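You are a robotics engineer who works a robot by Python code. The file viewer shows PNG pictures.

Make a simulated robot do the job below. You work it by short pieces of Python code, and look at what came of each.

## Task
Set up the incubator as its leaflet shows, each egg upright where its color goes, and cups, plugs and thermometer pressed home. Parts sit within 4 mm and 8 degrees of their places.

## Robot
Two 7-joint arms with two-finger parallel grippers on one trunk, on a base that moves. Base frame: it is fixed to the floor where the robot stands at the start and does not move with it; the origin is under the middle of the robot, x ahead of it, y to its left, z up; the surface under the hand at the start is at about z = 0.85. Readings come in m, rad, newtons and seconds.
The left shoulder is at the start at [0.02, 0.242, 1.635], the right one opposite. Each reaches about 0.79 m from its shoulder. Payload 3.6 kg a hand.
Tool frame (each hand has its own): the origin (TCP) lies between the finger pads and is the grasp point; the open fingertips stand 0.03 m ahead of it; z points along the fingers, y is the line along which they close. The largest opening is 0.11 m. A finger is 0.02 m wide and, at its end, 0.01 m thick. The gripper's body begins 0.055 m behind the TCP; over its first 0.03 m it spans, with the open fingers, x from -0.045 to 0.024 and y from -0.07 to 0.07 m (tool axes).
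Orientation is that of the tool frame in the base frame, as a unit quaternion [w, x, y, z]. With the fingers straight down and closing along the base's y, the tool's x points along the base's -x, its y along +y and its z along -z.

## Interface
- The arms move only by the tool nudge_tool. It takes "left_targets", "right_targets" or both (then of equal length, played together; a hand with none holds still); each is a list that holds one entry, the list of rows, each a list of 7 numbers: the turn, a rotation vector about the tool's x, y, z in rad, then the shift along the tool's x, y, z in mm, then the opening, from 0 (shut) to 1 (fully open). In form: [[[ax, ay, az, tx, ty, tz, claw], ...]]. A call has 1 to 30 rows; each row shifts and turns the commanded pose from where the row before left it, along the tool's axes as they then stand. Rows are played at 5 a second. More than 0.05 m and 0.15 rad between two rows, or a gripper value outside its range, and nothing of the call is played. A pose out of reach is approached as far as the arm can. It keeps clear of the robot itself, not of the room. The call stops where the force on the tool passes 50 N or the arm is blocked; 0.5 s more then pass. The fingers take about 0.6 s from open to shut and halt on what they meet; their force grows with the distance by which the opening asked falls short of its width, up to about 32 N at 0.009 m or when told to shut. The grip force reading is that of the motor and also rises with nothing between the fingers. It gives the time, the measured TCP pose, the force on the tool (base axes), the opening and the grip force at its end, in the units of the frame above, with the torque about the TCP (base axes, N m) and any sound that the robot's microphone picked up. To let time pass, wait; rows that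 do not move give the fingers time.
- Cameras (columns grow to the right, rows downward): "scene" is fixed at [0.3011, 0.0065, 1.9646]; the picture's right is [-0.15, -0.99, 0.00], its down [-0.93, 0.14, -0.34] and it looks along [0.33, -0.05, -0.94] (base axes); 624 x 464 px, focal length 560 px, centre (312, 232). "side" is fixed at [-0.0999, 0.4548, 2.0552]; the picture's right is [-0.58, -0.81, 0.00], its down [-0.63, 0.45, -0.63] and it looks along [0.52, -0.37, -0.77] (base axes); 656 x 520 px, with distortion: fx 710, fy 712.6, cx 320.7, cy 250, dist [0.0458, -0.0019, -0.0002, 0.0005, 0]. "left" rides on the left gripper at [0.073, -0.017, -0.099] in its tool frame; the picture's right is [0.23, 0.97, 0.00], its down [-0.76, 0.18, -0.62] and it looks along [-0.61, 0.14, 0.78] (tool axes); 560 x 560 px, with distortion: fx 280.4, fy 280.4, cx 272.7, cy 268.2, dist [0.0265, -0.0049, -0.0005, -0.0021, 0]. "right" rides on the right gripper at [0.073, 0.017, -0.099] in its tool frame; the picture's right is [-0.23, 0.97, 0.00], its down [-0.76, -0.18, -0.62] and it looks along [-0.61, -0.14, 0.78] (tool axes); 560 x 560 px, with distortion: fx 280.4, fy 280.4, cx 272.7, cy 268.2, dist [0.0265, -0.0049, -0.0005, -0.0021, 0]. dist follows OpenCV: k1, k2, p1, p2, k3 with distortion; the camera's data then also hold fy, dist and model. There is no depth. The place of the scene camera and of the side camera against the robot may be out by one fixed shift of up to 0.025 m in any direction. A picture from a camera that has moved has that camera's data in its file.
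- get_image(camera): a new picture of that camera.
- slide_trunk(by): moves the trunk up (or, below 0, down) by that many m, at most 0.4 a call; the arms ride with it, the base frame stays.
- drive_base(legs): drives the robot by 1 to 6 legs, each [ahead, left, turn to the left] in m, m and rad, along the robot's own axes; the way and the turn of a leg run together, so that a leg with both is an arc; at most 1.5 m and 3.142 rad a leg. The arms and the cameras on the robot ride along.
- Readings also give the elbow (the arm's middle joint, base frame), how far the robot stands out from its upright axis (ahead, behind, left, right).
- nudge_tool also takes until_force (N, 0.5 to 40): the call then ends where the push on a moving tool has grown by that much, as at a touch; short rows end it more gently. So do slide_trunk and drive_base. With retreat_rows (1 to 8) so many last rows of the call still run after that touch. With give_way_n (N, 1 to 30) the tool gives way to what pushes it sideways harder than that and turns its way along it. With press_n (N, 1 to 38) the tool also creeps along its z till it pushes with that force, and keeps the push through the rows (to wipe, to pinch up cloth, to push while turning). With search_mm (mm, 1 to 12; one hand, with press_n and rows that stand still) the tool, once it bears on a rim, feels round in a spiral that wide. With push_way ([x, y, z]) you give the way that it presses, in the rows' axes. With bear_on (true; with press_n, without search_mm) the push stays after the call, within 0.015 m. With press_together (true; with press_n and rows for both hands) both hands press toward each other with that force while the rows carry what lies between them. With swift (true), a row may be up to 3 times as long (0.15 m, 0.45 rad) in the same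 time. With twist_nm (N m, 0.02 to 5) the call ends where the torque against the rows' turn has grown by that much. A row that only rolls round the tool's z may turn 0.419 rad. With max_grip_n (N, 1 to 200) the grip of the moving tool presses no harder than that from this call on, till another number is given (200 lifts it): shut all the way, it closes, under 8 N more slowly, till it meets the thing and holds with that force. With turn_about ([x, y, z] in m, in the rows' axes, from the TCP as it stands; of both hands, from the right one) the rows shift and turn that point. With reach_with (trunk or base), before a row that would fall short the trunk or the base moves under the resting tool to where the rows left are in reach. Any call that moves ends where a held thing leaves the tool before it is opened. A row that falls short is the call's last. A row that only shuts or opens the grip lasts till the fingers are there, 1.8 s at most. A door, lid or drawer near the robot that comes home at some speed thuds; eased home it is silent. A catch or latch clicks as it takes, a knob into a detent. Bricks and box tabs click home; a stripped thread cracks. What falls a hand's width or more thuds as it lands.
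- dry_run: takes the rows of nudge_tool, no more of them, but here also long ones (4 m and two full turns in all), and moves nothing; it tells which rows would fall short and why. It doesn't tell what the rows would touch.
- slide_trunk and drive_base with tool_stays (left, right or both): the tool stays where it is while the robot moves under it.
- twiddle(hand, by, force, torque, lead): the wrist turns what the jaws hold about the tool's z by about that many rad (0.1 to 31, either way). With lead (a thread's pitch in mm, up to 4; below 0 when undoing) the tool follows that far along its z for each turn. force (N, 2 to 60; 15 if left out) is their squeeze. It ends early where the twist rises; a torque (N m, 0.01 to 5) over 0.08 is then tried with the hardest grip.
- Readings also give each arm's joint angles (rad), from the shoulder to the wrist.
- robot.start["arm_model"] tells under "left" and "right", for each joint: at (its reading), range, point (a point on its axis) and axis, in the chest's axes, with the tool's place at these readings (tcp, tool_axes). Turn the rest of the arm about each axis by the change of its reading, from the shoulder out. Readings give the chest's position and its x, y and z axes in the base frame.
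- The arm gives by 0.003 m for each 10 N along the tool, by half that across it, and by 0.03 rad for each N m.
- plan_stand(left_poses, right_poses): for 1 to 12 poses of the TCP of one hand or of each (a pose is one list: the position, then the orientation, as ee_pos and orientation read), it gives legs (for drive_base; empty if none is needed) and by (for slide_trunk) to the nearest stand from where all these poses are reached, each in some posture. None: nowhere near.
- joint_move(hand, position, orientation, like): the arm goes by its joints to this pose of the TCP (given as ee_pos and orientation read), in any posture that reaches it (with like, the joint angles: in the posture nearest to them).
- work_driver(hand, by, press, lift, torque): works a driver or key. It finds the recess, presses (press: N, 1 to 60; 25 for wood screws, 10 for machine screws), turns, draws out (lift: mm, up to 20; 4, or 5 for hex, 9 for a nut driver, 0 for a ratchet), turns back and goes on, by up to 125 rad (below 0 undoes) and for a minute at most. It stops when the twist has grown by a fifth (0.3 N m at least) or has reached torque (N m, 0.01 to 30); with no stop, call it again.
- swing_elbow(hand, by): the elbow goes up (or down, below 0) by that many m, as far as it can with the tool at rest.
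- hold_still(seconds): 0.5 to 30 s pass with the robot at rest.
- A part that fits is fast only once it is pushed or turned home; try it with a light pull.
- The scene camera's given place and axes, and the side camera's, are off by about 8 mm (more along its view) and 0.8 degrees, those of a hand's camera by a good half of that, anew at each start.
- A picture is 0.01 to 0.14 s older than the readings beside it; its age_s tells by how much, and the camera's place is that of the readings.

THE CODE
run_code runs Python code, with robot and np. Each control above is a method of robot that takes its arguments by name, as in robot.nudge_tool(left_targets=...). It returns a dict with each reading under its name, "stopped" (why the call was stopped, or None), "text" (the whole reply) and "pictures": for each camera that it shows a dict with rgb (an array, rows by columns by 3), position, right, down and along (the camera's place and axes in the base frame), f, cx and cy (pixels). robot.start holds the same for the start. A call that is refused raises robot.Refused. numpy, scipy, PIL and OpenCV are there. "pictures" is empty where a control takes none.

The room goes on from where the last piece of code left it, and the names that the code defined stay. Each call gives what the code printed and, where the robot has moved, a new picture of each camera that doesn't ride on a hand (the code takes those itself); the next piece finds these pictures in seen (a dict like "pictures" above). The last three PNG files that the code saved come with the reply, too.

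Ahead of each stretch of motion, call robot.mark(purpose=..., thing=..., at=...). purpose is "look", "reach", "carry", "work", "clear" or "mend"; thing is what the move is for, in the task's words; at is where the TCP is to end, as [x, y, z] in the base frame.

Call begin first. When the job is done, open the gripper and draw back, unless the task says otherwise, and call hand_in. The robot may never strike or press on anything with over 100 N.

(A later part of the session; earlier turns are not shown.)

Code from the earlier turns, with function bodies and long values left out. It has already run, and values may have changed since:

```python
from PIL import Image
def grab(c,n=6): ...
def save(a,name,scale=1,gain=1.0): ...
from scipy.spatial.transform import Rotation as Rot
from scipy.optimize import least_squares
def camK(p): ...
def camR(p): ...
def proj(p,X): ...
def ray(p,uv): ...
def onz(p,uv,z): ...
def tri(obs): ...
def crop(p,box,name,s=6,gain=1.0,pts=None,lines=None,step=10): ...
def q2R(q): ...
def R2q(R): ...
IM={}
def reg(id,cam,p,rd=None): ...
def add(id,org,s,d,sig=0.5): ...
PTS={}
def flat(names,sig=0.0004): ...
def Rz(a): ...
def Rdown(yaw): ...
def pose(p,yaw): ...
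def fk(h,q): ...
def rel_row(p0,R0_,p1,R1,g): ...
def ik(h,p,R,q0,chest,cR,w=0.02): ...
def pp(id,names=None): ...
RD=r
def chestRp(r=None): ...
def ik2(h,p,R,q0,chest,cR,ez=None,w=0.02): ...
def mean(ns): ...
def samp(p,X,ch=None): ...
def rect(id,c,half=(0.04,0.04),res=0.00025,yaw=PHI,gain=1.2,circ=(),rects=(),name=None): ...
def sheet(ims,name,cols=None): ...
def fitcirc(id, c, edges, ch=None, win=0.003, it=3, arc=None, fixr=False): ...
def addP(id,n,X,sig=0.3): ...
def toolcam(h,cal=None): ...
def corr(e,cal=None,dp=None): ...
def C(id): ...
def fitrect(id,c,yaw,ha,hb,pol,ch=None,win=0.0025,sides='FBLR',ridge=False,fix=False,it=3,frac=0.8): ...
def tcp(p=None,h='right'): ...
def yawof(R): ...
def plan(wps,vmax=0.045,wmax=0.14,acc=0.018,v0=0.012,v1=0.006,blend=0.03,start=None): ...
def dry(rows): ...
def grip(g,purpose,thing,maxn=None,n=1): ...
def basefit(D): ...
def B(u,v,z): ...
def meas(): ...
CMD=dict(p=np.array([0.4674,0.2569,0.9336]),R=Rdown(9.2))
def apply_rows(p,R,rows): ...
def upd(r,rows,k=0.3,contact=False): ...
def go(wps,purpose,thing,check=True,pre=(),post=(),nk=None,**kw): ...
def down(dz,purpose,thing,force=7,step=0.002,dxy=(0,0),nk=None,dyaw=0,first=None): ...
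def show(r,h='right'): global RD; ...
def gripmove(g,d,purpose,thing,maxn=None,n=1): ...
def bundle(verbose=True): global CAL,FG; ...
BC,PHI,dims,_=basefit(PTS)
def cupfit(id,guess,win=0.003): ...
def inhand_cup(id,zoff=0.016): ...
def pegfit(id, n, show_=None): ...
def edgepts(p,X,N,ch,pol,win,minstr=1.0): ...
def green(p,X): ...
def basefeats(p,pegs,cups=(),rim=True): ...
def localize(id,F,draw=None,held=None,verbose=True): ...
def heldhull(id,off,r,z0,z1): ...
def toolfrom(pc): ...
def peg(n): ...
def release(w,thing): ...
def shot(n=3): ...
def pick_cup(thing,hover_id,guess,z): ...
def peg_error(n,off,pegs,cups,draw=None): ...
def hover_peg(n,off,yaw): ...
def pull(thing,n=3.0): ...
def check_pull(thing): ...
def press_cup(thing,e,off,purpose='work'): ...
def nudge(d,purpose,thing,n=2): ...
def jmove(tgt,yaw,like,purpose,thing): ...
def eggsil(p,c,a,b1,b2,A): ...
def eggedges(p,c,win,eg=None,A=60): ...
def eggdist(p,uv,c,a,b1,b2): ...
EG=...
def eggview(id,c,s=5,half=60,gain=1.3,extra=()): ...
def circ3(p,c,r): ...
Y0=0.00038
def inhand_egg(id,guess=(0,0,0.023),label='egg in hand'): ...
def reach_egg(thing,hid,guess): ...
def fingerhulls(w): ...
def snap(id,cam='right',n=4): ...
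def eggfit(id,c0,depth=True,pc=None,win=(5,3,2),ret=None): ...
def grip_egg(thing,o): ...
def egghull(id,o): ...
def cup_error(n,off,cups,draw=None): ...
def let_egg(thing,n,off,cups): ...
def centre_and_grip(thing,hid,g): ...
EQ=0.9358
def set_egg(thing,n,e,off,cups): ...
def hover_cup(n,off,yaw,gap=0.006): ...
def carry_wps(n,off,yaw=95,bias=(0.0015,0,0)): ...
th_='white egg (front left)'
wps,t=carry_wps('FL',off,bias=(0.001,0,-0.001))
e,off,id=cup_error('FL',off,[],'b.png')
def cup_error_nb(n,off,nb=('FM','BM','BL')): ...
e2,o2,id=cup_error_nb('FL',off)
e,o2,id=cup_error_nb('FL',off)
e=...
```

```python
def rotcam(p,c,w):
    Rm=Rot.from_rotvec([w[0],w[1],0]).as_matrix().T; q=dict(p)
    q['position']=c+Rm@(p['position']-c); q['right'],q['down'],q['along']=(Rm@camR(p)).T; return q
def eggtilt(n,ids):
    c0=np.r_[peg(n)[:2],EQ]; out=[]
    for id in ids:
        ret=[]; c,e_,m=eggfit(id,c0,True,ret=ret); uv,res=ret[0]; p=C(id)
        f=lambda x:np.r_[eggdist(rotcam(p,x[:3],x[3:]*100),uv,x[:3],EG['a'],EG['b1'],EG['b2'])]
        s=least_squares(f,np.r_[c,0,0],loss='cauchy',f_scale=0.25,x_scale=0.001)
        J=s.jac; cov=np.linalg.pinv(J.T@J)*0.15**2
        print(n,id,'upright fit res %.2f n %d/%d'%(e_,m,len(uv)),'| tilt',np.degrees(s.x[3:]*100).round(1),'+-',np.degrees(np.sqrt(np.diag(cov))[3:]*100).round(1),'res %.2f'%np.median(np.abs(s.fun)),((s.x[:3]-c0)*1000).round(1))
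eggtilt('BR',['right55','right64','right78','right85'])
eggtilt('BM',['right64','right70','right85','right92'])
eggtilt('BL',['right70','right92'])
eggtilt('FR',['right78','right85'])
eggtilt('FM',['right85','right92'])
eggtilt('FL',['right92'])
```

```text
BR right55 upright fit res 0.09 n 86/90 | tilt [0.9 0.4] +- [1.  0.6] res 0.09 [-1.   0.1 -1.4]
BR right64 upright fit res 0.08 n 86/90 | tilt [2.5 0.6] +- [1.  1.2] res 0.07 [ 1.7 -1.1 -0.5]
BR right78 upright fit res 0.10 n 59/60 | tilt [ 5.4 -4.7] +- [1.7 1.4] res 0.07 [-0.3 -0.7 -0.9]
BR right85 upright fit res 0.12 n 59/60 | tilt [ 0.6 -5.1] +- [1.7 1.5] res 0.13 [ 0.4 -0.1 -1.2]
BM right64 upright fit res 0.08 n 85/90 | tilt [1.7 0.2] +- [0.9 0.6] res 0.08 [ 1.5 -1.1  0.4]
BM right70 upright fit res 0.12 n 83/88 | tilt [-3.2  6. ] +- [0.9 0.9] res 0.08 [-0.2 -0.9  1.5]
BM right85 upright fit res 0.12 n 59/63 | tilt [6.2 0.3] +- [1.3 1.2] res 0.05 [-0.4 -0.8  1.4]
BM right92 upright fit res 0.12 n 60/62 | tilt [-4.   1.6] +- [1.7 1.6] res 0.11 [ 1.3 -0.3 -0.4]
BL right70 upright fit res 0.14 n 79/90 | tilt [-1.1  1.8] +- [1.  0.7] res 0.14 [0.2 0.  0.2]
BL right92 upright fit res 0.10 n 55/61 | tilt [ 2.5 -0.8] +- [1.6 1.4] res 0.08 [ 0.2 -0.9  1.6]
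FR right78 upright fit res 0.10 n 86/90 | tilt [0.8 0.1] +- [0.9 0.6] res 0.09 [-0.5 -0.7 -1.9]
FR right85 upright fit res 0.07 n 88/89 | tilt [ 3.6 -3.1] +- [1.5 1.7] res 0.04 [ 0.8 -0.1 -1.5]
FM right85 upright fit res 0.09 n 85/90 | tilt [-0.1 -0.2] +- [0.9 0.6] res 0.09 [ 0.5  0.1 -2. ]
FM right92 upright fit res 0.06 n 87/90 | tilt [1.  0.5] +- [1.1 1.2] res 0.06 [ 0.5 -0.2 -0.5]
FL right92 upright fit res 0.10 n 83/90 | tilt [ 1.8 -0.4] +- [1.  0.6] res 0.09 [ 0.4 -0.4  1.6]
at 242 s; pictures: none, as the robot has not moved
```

```python
def eggtilt2(n,ids):
    c0=np.r_[peg(n)[:2],EQ]; D=[]
    for id in ids:
        ret=[]; c,e_,m=eggfit(id,c0,True,ret=ret); D.append((C(id),ret[0][0],c))
    def f(x):
        out=[]
        for k,(p,uv,c) in enumerate(D):
            cc=x[5+3*k:8+3*k]; out+=[eggdist(rotcam(p,cc,x[:2]*100),uv,cc,x[2],x[3],x[4])/0.15,(cc-c0)/0.001]
        out.append((x[2:5]-[EG['a'],EG['b1'],EG['b2']])/0.0007)
        return np.concatenate(out)
    s=least_squares(f,np.r_[0,0,EG['a'],EG['b1'],EG['b2'],np.concatenate([d[2] for d in D])],loss='cauchy',f_scale=2,x_scale=0.001)
    print(n,'tilt',np.degrees(s.x[:2]*100).round(1),'size',(s.x[2:5]*1000).round(2),'res',np.median(np.abs(s.fun)).round(2))
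eggtilt2('BR',['right55','right64','right78','right85'])
eggtilt2('BM',['right64','right70','right85','right92'])
eggtilt2('BL',['right70','right92'])
eggtilt2('FR',['right78','right85'])
eggtilt2('FM',['right85','right92'])
eggtilt2('FL',['right92'])
```

```text
BR tilt [-0.6  0.3] size [21.56 23.56 27.23] res 0.54
BM tilt [-0.8  2.3] size [21.76 25.15 27.28] res 0.61
BL tilt [-1.3  1.6] size [21.67 23.54 28.22] res 0.8
FR tilt [ 3.6 -0.9] size [21.43 25.83 28.36] res 0.33
FM tilt [ 1.4 -0.1] size [21.5  26.58 27.95] res 0.44
FL tilt [ 2.7 -0.6] size [21.82 25.   28.69] res 0.46
at 242 s; pictures: none, as the robot has not moved
```

```python
ch,cR=chestRp(); q=np.array(RD['right_joint angles'])
LC=np.array([0.5421,-0.1495])
for nm,p,y in [('pick',[*LC,0.982],189.2),('lift',[*LC,1.11],189.2),('mid',[0.51,0.0,1.11],144),('over',[BC[0],BC[1],1.11],99.2),('place',[BC[0],BC[1],1.014],99.2)]:
    print(nm)
    for ez in [1.05,1.1,1.15,1.2,1.3,1.4]:
        best=None
        for q0 in [q,[0.6,2.06,-1.52,1.76,2.22,-0.74,-2.0],[-0.9,0.4,0.98,2.4,1.8,-2.25,-2.0],[0.5,1.2,-0.7,2.2,2.0,-2.0,-1]]:
            qq,err,el=ik2('right',p,Rdown(y),np.array(q0,float),ch,cR,ez)
            if err<0.002 and abs(el[2]-ez)<0.01 and (best is None or np.linalg.norm(qq-q)<np.linalg.norm(best[0]-q)): best=(qq,el)
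        if best: print('  ',ez,best[0].round(2),best[1].round(3))
p0=CMD['p'].copy()
wps=[([p0[0],p0[1],1.04],95,None),([0.50,-0.02,1.06],150,0.045),([*LC,1.055],189.2,0.04),([*LC,1.025],189.2,0.04)]
rows,Q=plan(wps,acc=0.012,v0=0.008,blend=0.025); print(len(rows)); print(dry(rows)[:600])
wps2=wps+[([*LC,0.982],189.2,0.04),([*LC,1.11],189.2,None),([BC[0],BC[1],1.11],99.2,None),([BC[0],BC[1],1.012],99.2,None)]
rows2,Q2=plan(wps2,vmax=0.06,wmax=0.2,acc=0.05,v0=0.05,v1=0.05,blend=0.005); print(len(rows2)); print(dry(rows2)[:900])
```

```text
pick
   1.05 [-0.31  0.69  0.62  2.23  2.18 -2.84 -0.9 ] [ 0.407 -0.377  1.054]
   1.1 [-0.47  0.85  0.62  2.23  1.95 -2.39 -1.14] [ 0.431 -0.407  1.1  ]
   1.15 [-0.67  1.01  0.66  2.23  1.86 -2.08 -1.24] [ 0.453 -0.424  1.15 ]
   1.2 [ 2.22  1.99 -2.36  2.23  1.81 -1.82 -1.31] [ 0.472 -0.429  1.2  ]
   1.3 [ 1.17  1.83 -1.58  2.23  1.75 -1.33 -1.4 ] [ 0.502 -0.406  1.3  ]
   1.4 [ 0.    2.05 -0.72  2.23  1.72 -0.77 -1.5 ] [ 0.518 -0.327  1.4  ]
lift
   1.2 [ 2.4   1.97 -2.03  2.29  2.51 -2.5  -0.85] [ 0.485 -0.415  1.2  ]
   1.3 [ 1.45  1.93 -1.33  2.29  2.27 -1.9  -1.23] [ 0.481 -0.433  1.3  ]
   1.4 [ 0.71  2.1  -0.85  2.29  2.21 -1.41 -1.5 ] [ 0.467 -0.411  1.4  ]
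mid
   1.2 [ 0.77  1.21 -0.46  2.13  2.47 -2.51  0.31] [ 0.55  -0.269  1.2  ]
   1.3 [ 2.03  1.38 -1.91  2.13  2.26 -1.9  -0.07] [ 0.556 -0.286  1.3  ]
   1.4 [-0.35  2.04  0.28  2.13  2.25 -1.41 -0.35] [ 0.534 -0.271  1.4  ]
over
   1.2 [ 1.25  0.78 -0.92  1.69  2.34 -2.55  1.15] [ 0.535 -0.115  1.2  ]
   1.3 [ 1.77  0.88 -1.66  1.69  2.26 -1.9   0.77] [ 0.549 -0.13   1.3  ]
   1.4 [ 2.25  0.72 -2.38  1.69  2.4  -1.39  0.46] [ 0.519 -0.118  1.4  ]
place
   1.1 [ 0.84  0.6  -0.57  1.66  2.03 -2.67  1.06] [ 0.488 -0.118  1.1  ]
   1.15 [ 1.03  0.76 -0.9   1.66  1.96 -2.26  0.88] [ 0.522 -0.13   1.15 ]
   1.2 [ 1.27  0.85 -1.26  1.66  1.97 -1.97  0.77] [ 0.541 -0.132  1.2  ]
   1.3 [ 1.81  0.82 -2.03  1.66  2.07 -1.45  0.58] [ 0.544 -0.115  1.3  ]
18
every row is in reach
23
every row is in reach
at 242 s; pictures: scene, side
```

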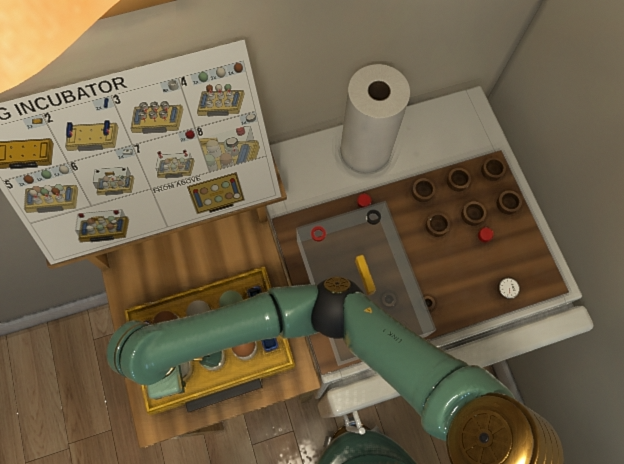

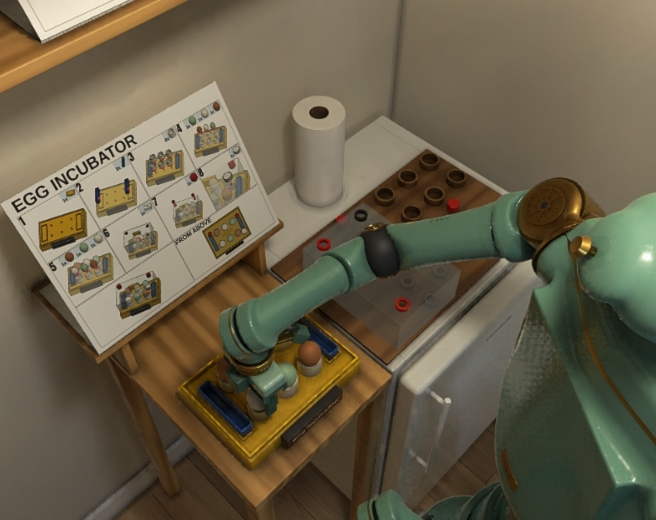

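```python
th_='clear lid'
wps=[([p0[0],p0[1],1.04],95,None),([0.50,-0.02,1.055],150,0.045),([LC[0]-0.003,LC[1]+0.01,1.05],187,0.04),([*LC,1.022],189.2,0.04)]
r=go(wps,'reach',th_,acc=0.012,v0=0.008,blend=0.025)
hid=shot(); print(hid)
crop(IM[hid]['p'],(0,0,560,420),'a.png',3,1.2,step=50,pts=proj(C(hid),[PTS[k] for k in PTS if k.startswith(('L','h_'))]))
```

```text
t 245.8 stop None | p [0.5408, -0.1501, 1.0215] F [0.2, -0.3, 0.8] T [0.01, -0.02, -0.03] w 0.0409 gf 0.1 q [-0.53, 0.96, 0.73, 2.28, 2.14, -2.44, -1.02] elb [0.45, -0.411, 1.127]
   meas [ 0.5397 -0.1495  1.0218] yaw -170.79 tilt [-0.11  0.13] | cmd est [ 0.5414 -0.1495  1.0219] -170.80
right93
at 246 s; pictures: scene, side, a.png
```

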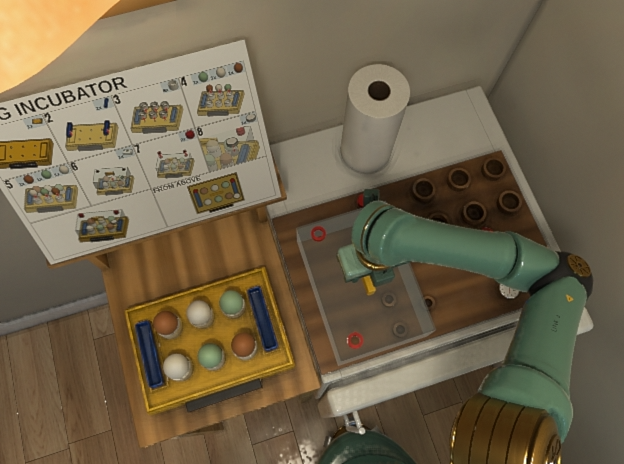

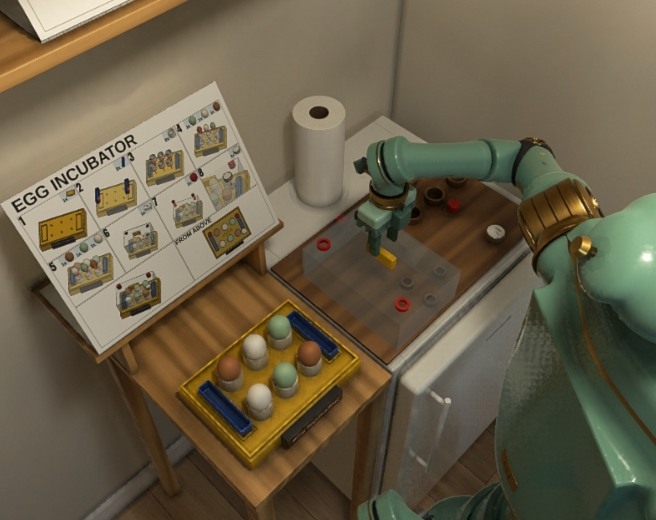

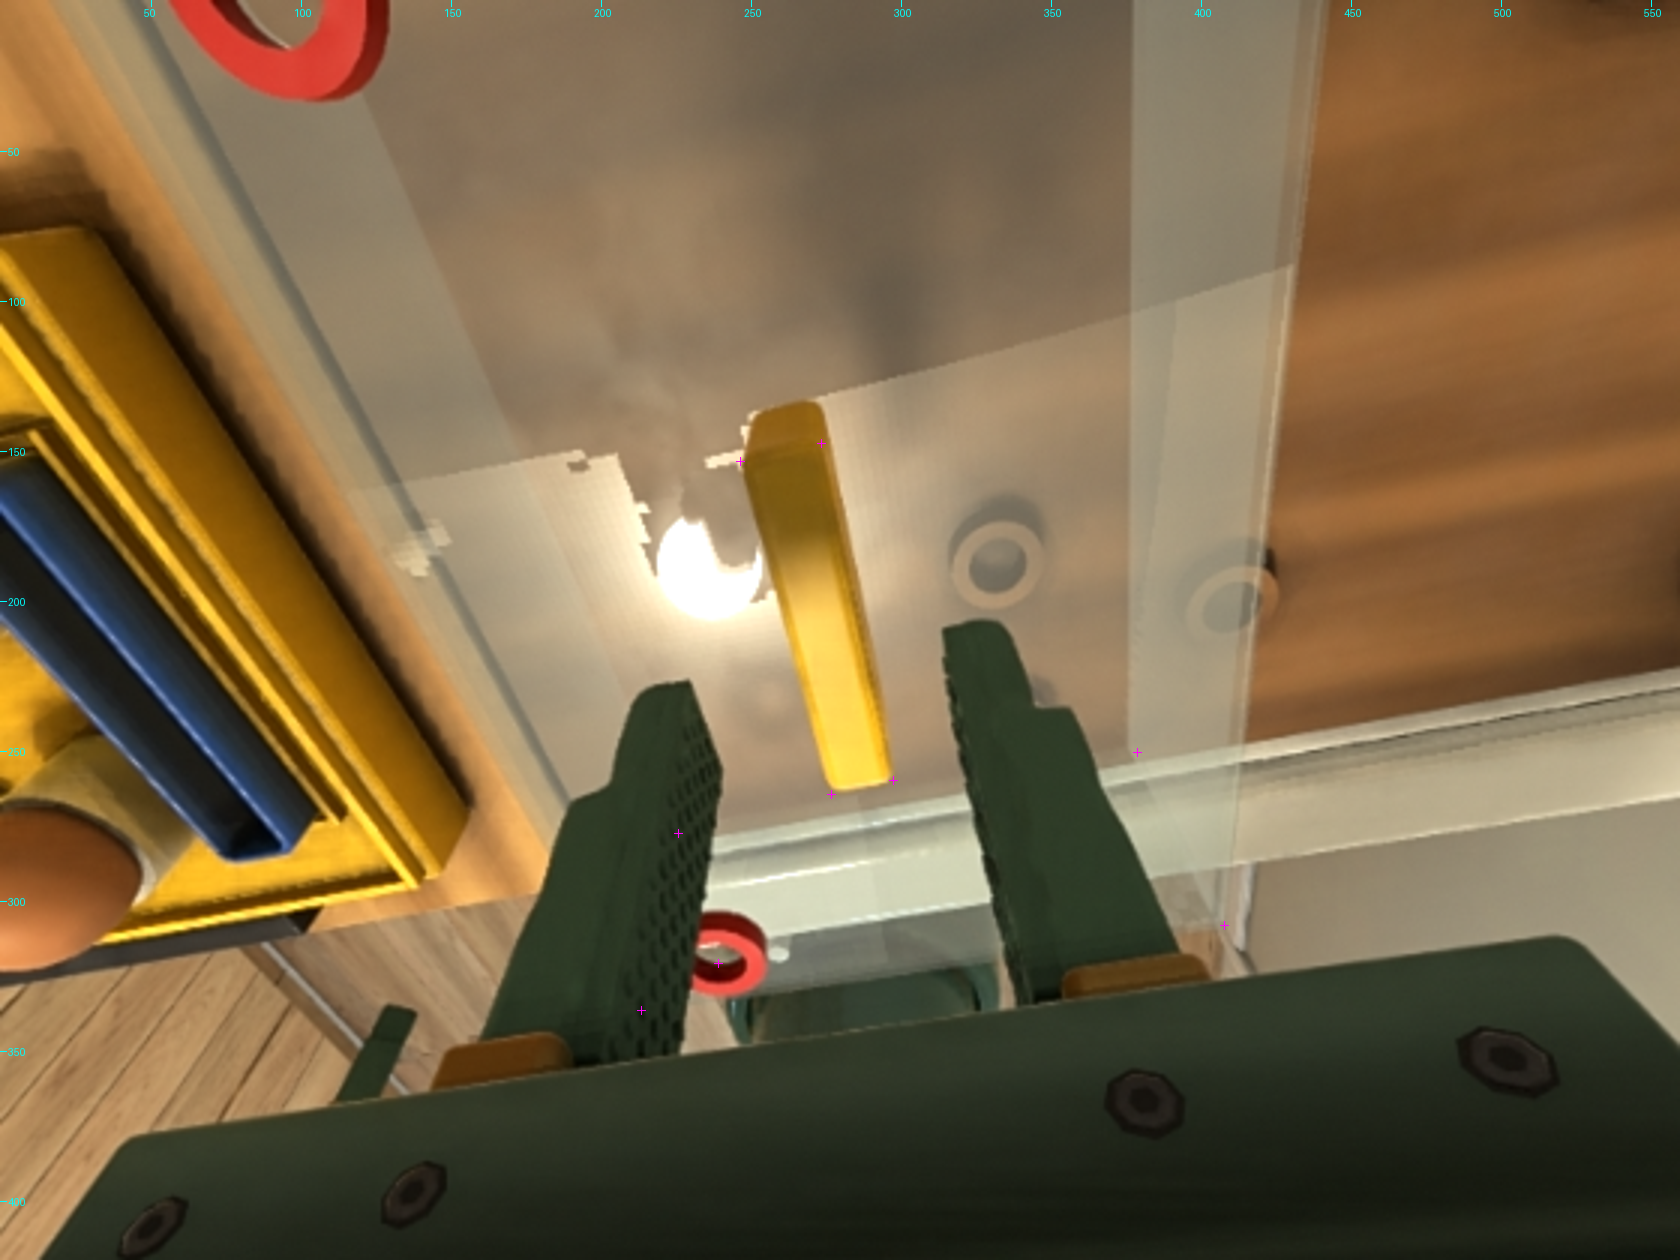

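```python
print(fitrect(hid,[*LC,0.9776],9.2,0.035,0.007,-1,ch=(1,0.5,-1.5),sides='FLR',fix=True))
print(fitrect(hid,[*LC,0.9776],9.2,0.035,0.007,-1,ch=(1,0.5,-1.5),sides='FLR',fix=False))
RED=(1,-1,0)
print(fitcirc(hid,PTS['Lrn'],[(0.014,-1)],ch=RED,arc=(120,300)))
print(fitcirc(hid,PTS['Lrf'],[(0.014,-1)],ch=RED,arc=(60,170),fixr=True))
```

```text
(array([ 0.5430734 , -0.14965705,  0.9776    ]), np.float64(8.568586155629166), 0.035, 0.007, np.float64(0.1910519892471367), 92)
(array([ 0.54302654, -0.14936577,  0.9776    ]), np.float64(9.054937527629662), np.float64(0.03499999999534905), np.float64(0.0066869384535897585), np.float64(0.10005564340815959), 92)
(array([ 0.43073656, -0.11155775,  0.95685918]), array([0.01405261]), np.float64(0.13017039912316308), 57)
(array([ 0.63664506, -0.07832498,  0.9568008 ]), array([0.014]), np.float64(0.015656156449098645), 21)
at 246 s; pictures: none, as the robot has not moved
```

```python
p,R=tcp(IM[hid]['p']); c=np.array([0.5426,-0.1493,0.9776])
t=CMD['p'].copy(); t[:2]+=0.85*(c-R[:,1]*Y0-p)[:2]; t[2]=0.984
r=go([(t,189.2,None)],'reach',th_,v0=0.008,v1=0.004,acc=0.007)
id=shot(); p,R=tcp(IM[id]['p'])
YEL=(1,0.5,-1.5)
f=fitrect(id,c,9.2,0.035,0.0067,-1,ch=YEL,sides='LR',fix=False); print(f,(R.T@(f[0]-p)*1000).round(2))
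crop(IM[id]['p'],(0,0,560,420),'a.png',3,1.2,step=50,pts=proj(C(id),[PTS[k] for k in PTS if k.startswith(('L','h_'))]))
```

```text
t 247.1 stop None | p [0.5452, -0.1498, 0.9849] F [-0.2, -1.7, -1.0] T [-0.01, 0.0, 0.0] w 0.0409 gf 0.0 q [-0.46, 0.85, 0.64, 2.22, 1.99, -2.44, -1.12] elb [0.433, -0.406, 1.098]
   meas [ 0.5443 -0.1499  0.985 ] yaw -170.91 tilt [-0.13  0.13] | cmd est [ 0.5446 -0.1496  0.9843] -170.83
(array([-0.41466058, -0.30353907,  0.9776    ]), np.float64(11.149275166636082), np.float64(0.035), np.float64(0.0078972298600675), np.float64(0.40798516672444984), 70) [-970.2    -0.07    9.5 ]
at 247 s; pictures: scene, side, a.png
```

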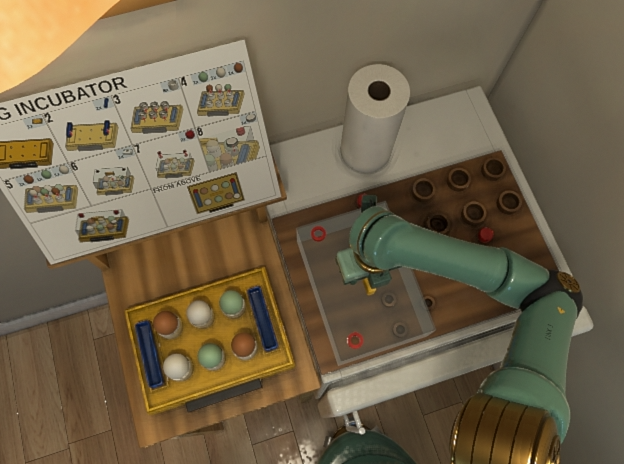

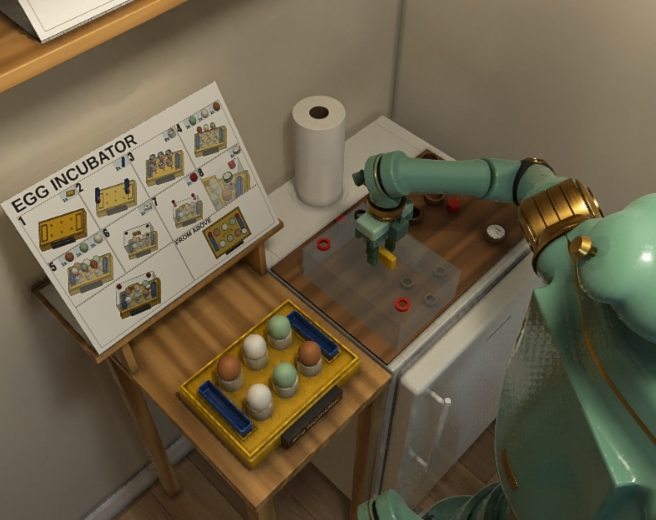

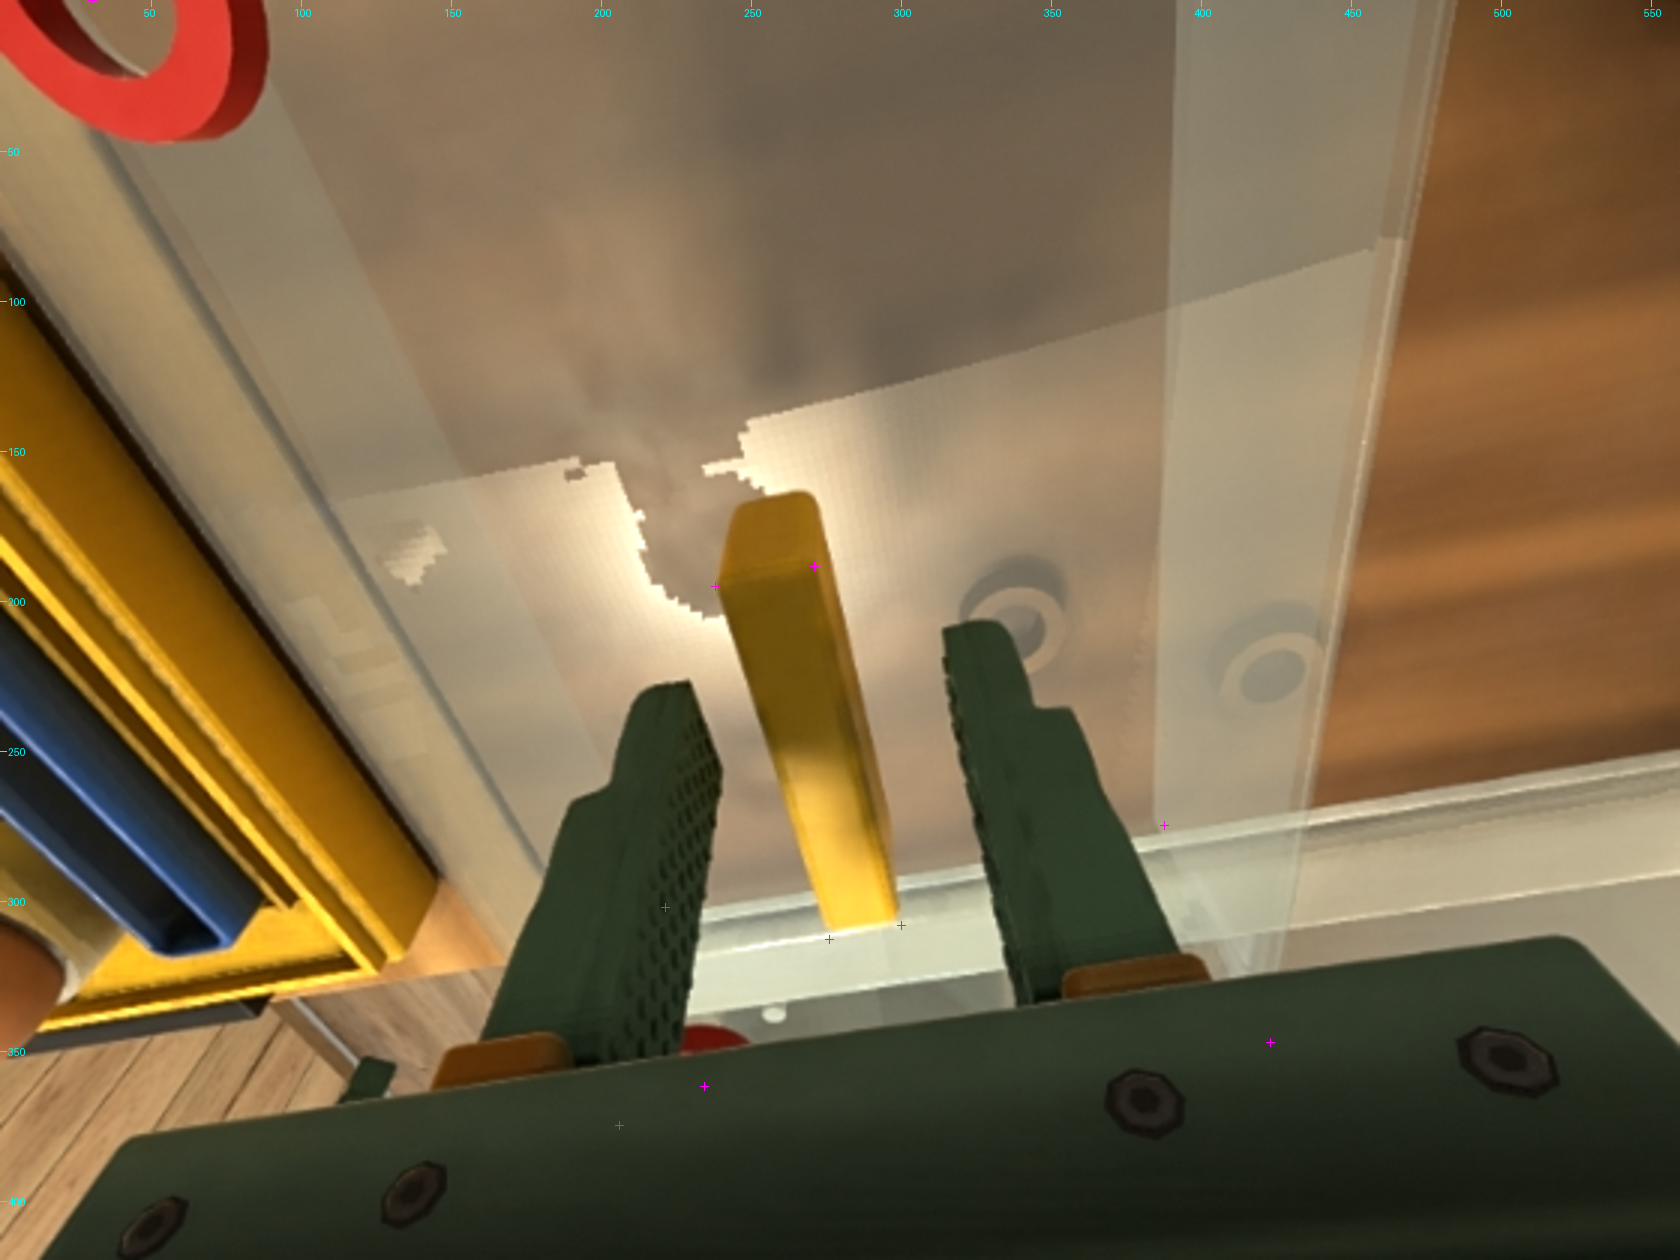

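```python
r=gripmove(0,None,'reach',th_,30)
idL=shot(); p,R=tcp(IM[idL]['p'])
print(fitcirc(idL,PTS['Lrf'],[(0.014,-1)],ch=RED,arc=(60,170),fixr=True))
crop(IM[idL]['p'],(0,0,560,420),'a.png',3,1.2,step=50,pts=proj(C(idL),[PTS[k] for k in PTS if k.startswith(('L','h_'))]))
p0=CMD['p'].copy()
wps=[([p0[0],p0[1],1.115],189.2,None),([0.50,0.0,1.12],140,None),([BC[0],BC[1],1.12],99.2,None),([BC[0],BC[1],1.10],99.2,None)]
rows,Q=plan(wps,vmax=0.035,wmax=0.12,acc=0.008,v0=0.005,v1=0.005,blend=0.02); print(len(rows)); print(dry(rows+[[0,0,0,0,0,45,0],[0,0,0,0,0,45,0]])[:900])
```

```text
t 247.9 stop None | p [0.5456, -0.1498, 0.9845] F [0.0, 0.2, 0.3] T [0.0, 0.04, 0.02] w 0.0139 gf 31.9 q [-0.46, 0.85, 0.63, 2.22, 1.99, -2.44, -1.12] elb [0.433, -0.404, 1.094]
   right_mean force : [0.28, -0.21, -0.13]
   meas [ 0.5446 -0.1499  0.9847] yaw -170.91 tilt [-0.12  0.06] | cmd est [ 0.5446 -0.1497  0.9844] -170.86
(array([ 0.63724049, -0.07984385,  0.9568008 ]), array([0.014]), np.float64(0.023417366200772366), 18)
22
every row is in reach
at 248 s; pictures: scene, side, a.png
```

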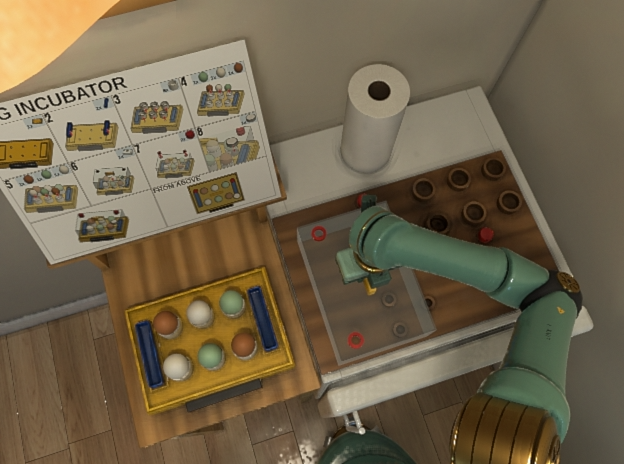

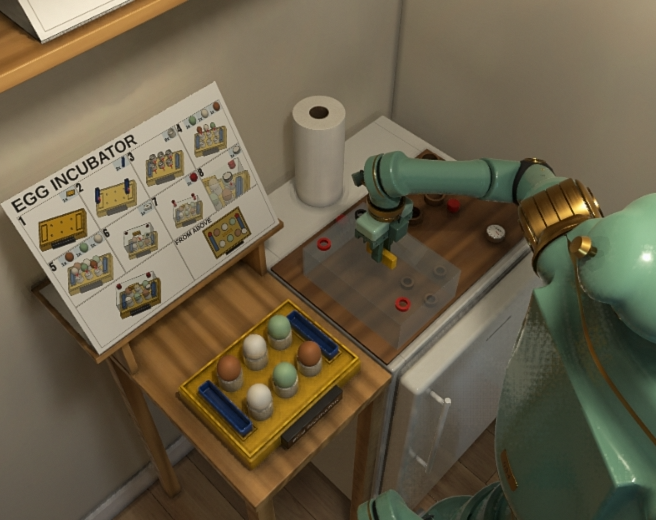

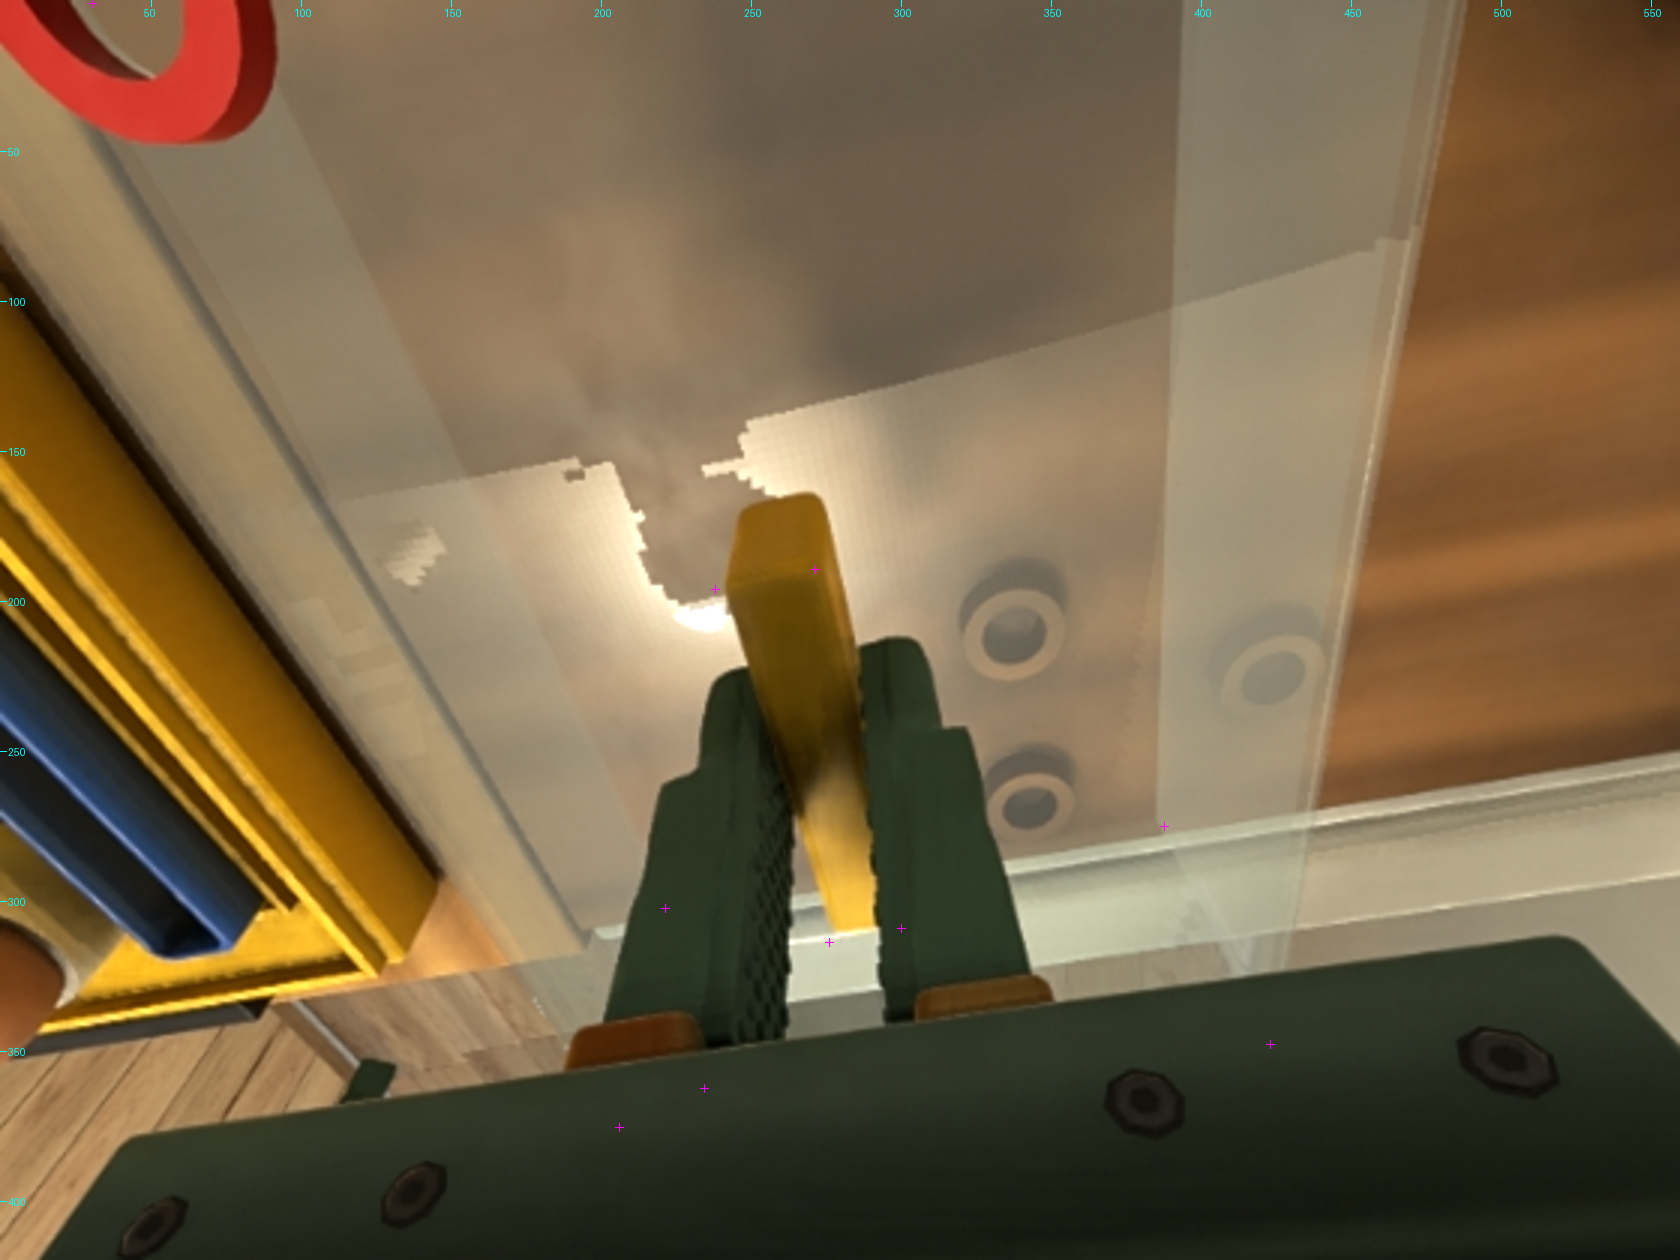

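```python
p,R=tcp(IM[idL]['p']); print(p.round(4),yawof(R))
ims=[rect(i,[0.5426,-0.1495,0.9776],(0.045,0.02),0.0001,9.2,1.3,rects=[(0.035,0.007)]) for i in ('right93','right94',idL)]
W=Image.new('RGB',(1200,900)); [W.paste(im,(400*k,0)) for k,im in enumerate(ims)]; W.save('a.png')
ims=[rect(i,[0.5426,-0.1495,z],(0.14,0.1),0.00025,9.2,1.3,rects=[(0.129,0.0895)]) for i,z in (('right93',0.948),('right93',0.860))]
W=Image.new('RGB',(1600,1120)); [W.paste(im,(800*k,0)) for k,im in enumerate(ims)]; W.save('b.png')
```

```text
[ 0.5436 -0.1499  0.9849] -170.88585688817426
at 248 s; pictures: a.png, b.png
```

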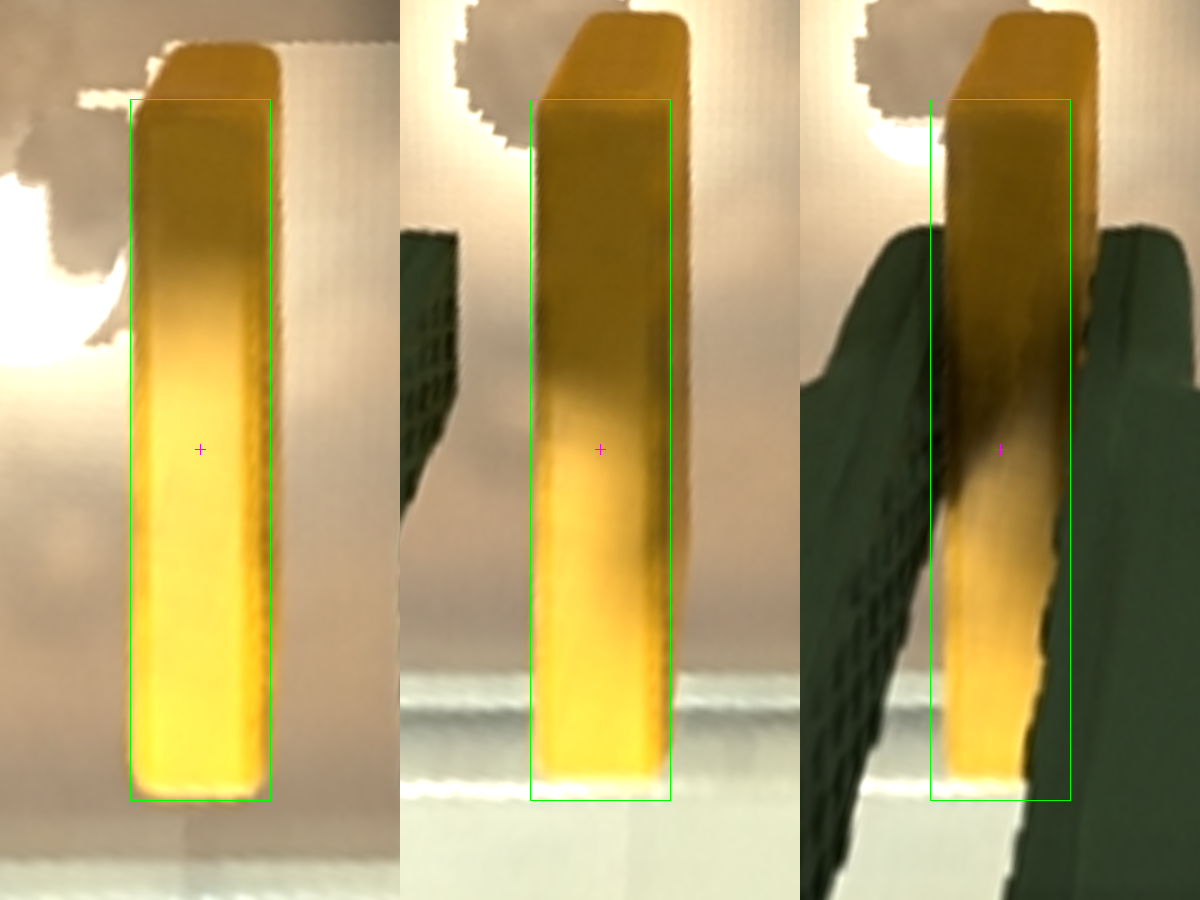

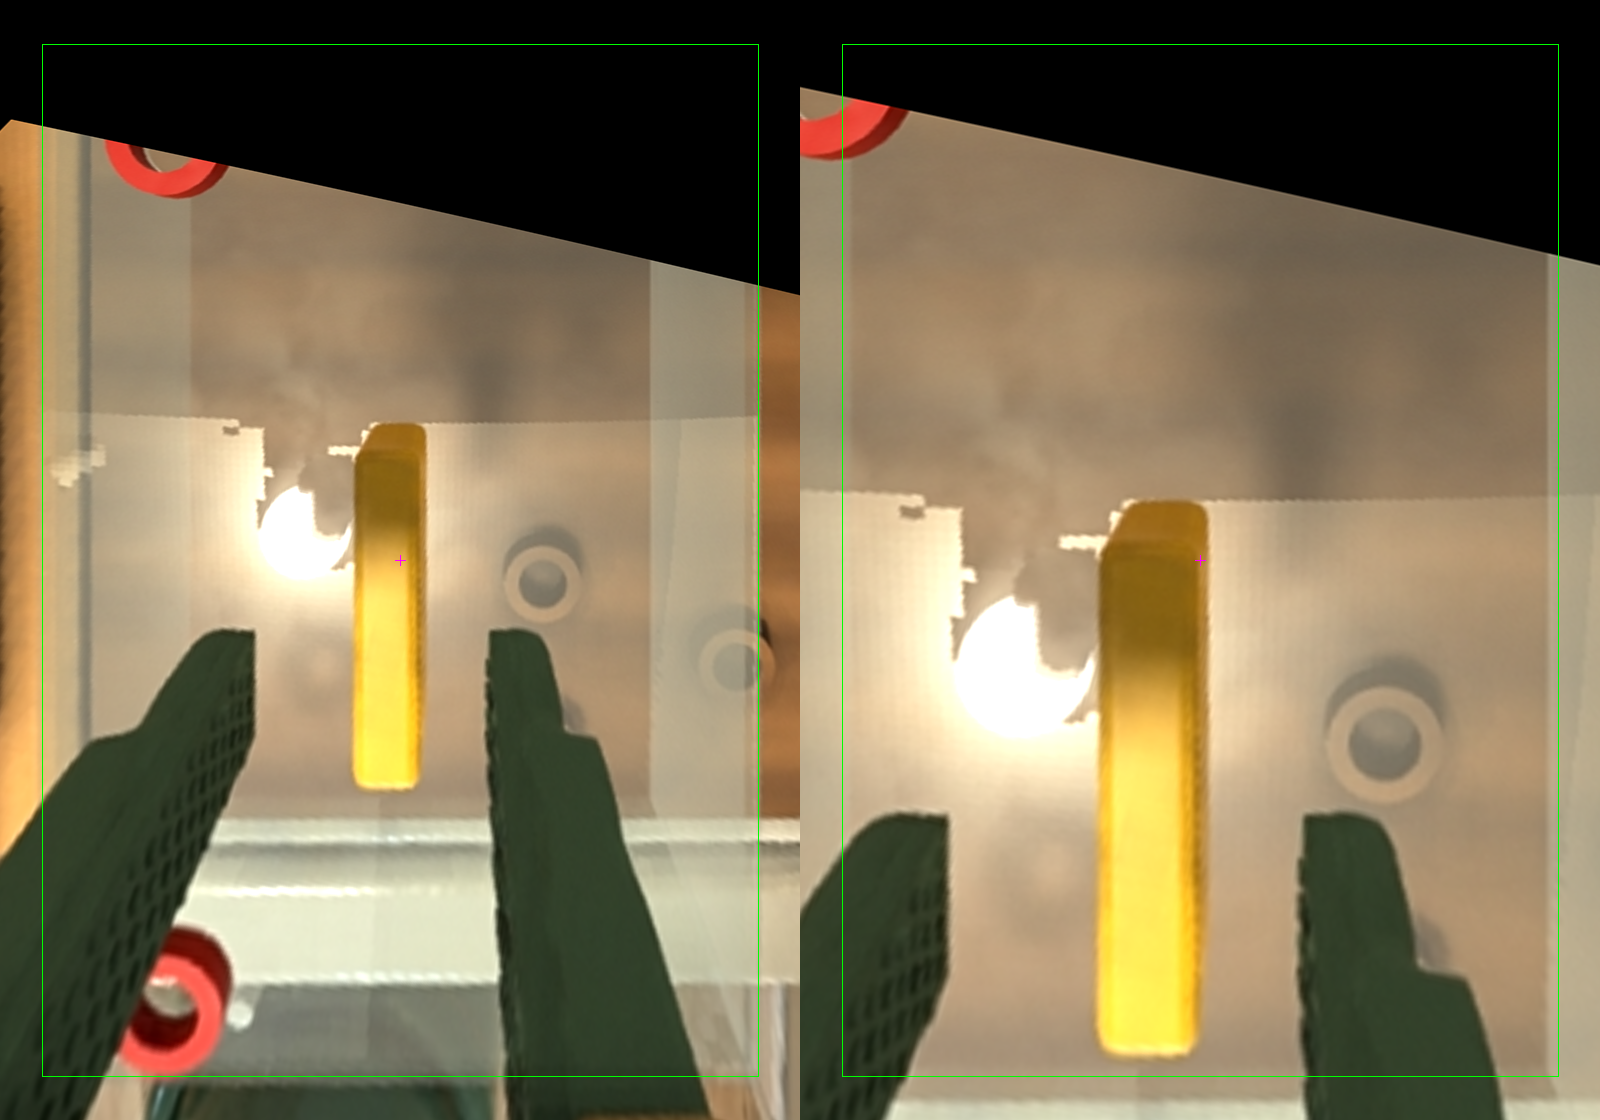

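```python
LOFF=R.T@(np.array([0.5433,-0.1506,0.8604])-p); print(LOFF)
tL=np.r_[BC[:2],0]-Rdown(99.15)@[LOFF[0],LOFF[1],0]; tL[2]=1.045
wps=[([p0[0],p0[1],1.118],189.2,None),([0.505,0.0,1.122],138,None),([tL[0],tL[1],1.122],99.15,None),(tL,99.15,None)]
rows,Q=plan(wps,vmax=0.035,wmax=0.12,acc=0.008,v0=0.005,v1=0.004,blend=0.018); print(len(rows)); print(Q[:,:4].round(3))
r=go(wps,'carry',th_,vmax=0.035,wmax=0.12,acc=0.008,v0=0.005,v1=0.004,blend=0.018)
id=shot()
crop(IM[id]['p'],(0,0,560,420),'a.png',3,1.2,step=50)
```

```text
[-0.00020275  0.00092207  0.12447462]
23
[[  0.544  -0.15    0.99  189.117]
 [  0.544  -0.15    1.003 189.126]
 [  0.544  -0.15    1.024 189.139]
 [  0.544  -0.15    1.052 189.158]
 [  0.544  -0.15    1.087 189.18 ]
 [  0.543  -0.143   1.118 186.789]
 [  0.537  -0.123   1.119 179.966]
 [  0.532  -0.103   1.119 173.143]
 [  0.527  -0.083   1.12  166.319]
 [  0.522  -0.063   1.12  159.496]
 [  0.516  -0.043   1.121 152.673]
 [  0.511  -0.023   1.121 145.85 ]
 [  0.506  -0.003   1.122 139.026]
 [  0.502   0.023   1.122 132.203]
 [  0.499   0.049   1.122 125.38 ]
 [  0.496   0.076   1.122 118.557]
 [  0.492   0.103   1.122 111.734]
 [  0.489   0.129   1.122 104.91 ]
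 [  0.486   0.152   1.109  99.222]
 [  0.486   0.152   1.081  99.15 ]
 [  0.486   0.152   1.061  99.15 ]
 [  0.486   0.152   1.049  99.15 ]
 [  0.486   0.152   1.045  99.15 ]]
t 253.1 stop None | p [0.486, 0.1519, 1.0449] F [0.0, -0.3, -4.1] T [0.02, 0.0, -0.01] w 0.0139 gf 32.3 q [-1.09, 2.4, 0.84, 1.68, 2.21, -1.31, 0.48] elb [0.531, -0.11, 1.355]
   meas [0.4862 0.1525 1.0436] yaw 99.32 tilt [-0.07 -0.09] | cmd est [0.4861 0.152  1.045 ] 99.15
at 253 s; pictures: scene, side, a.png
```

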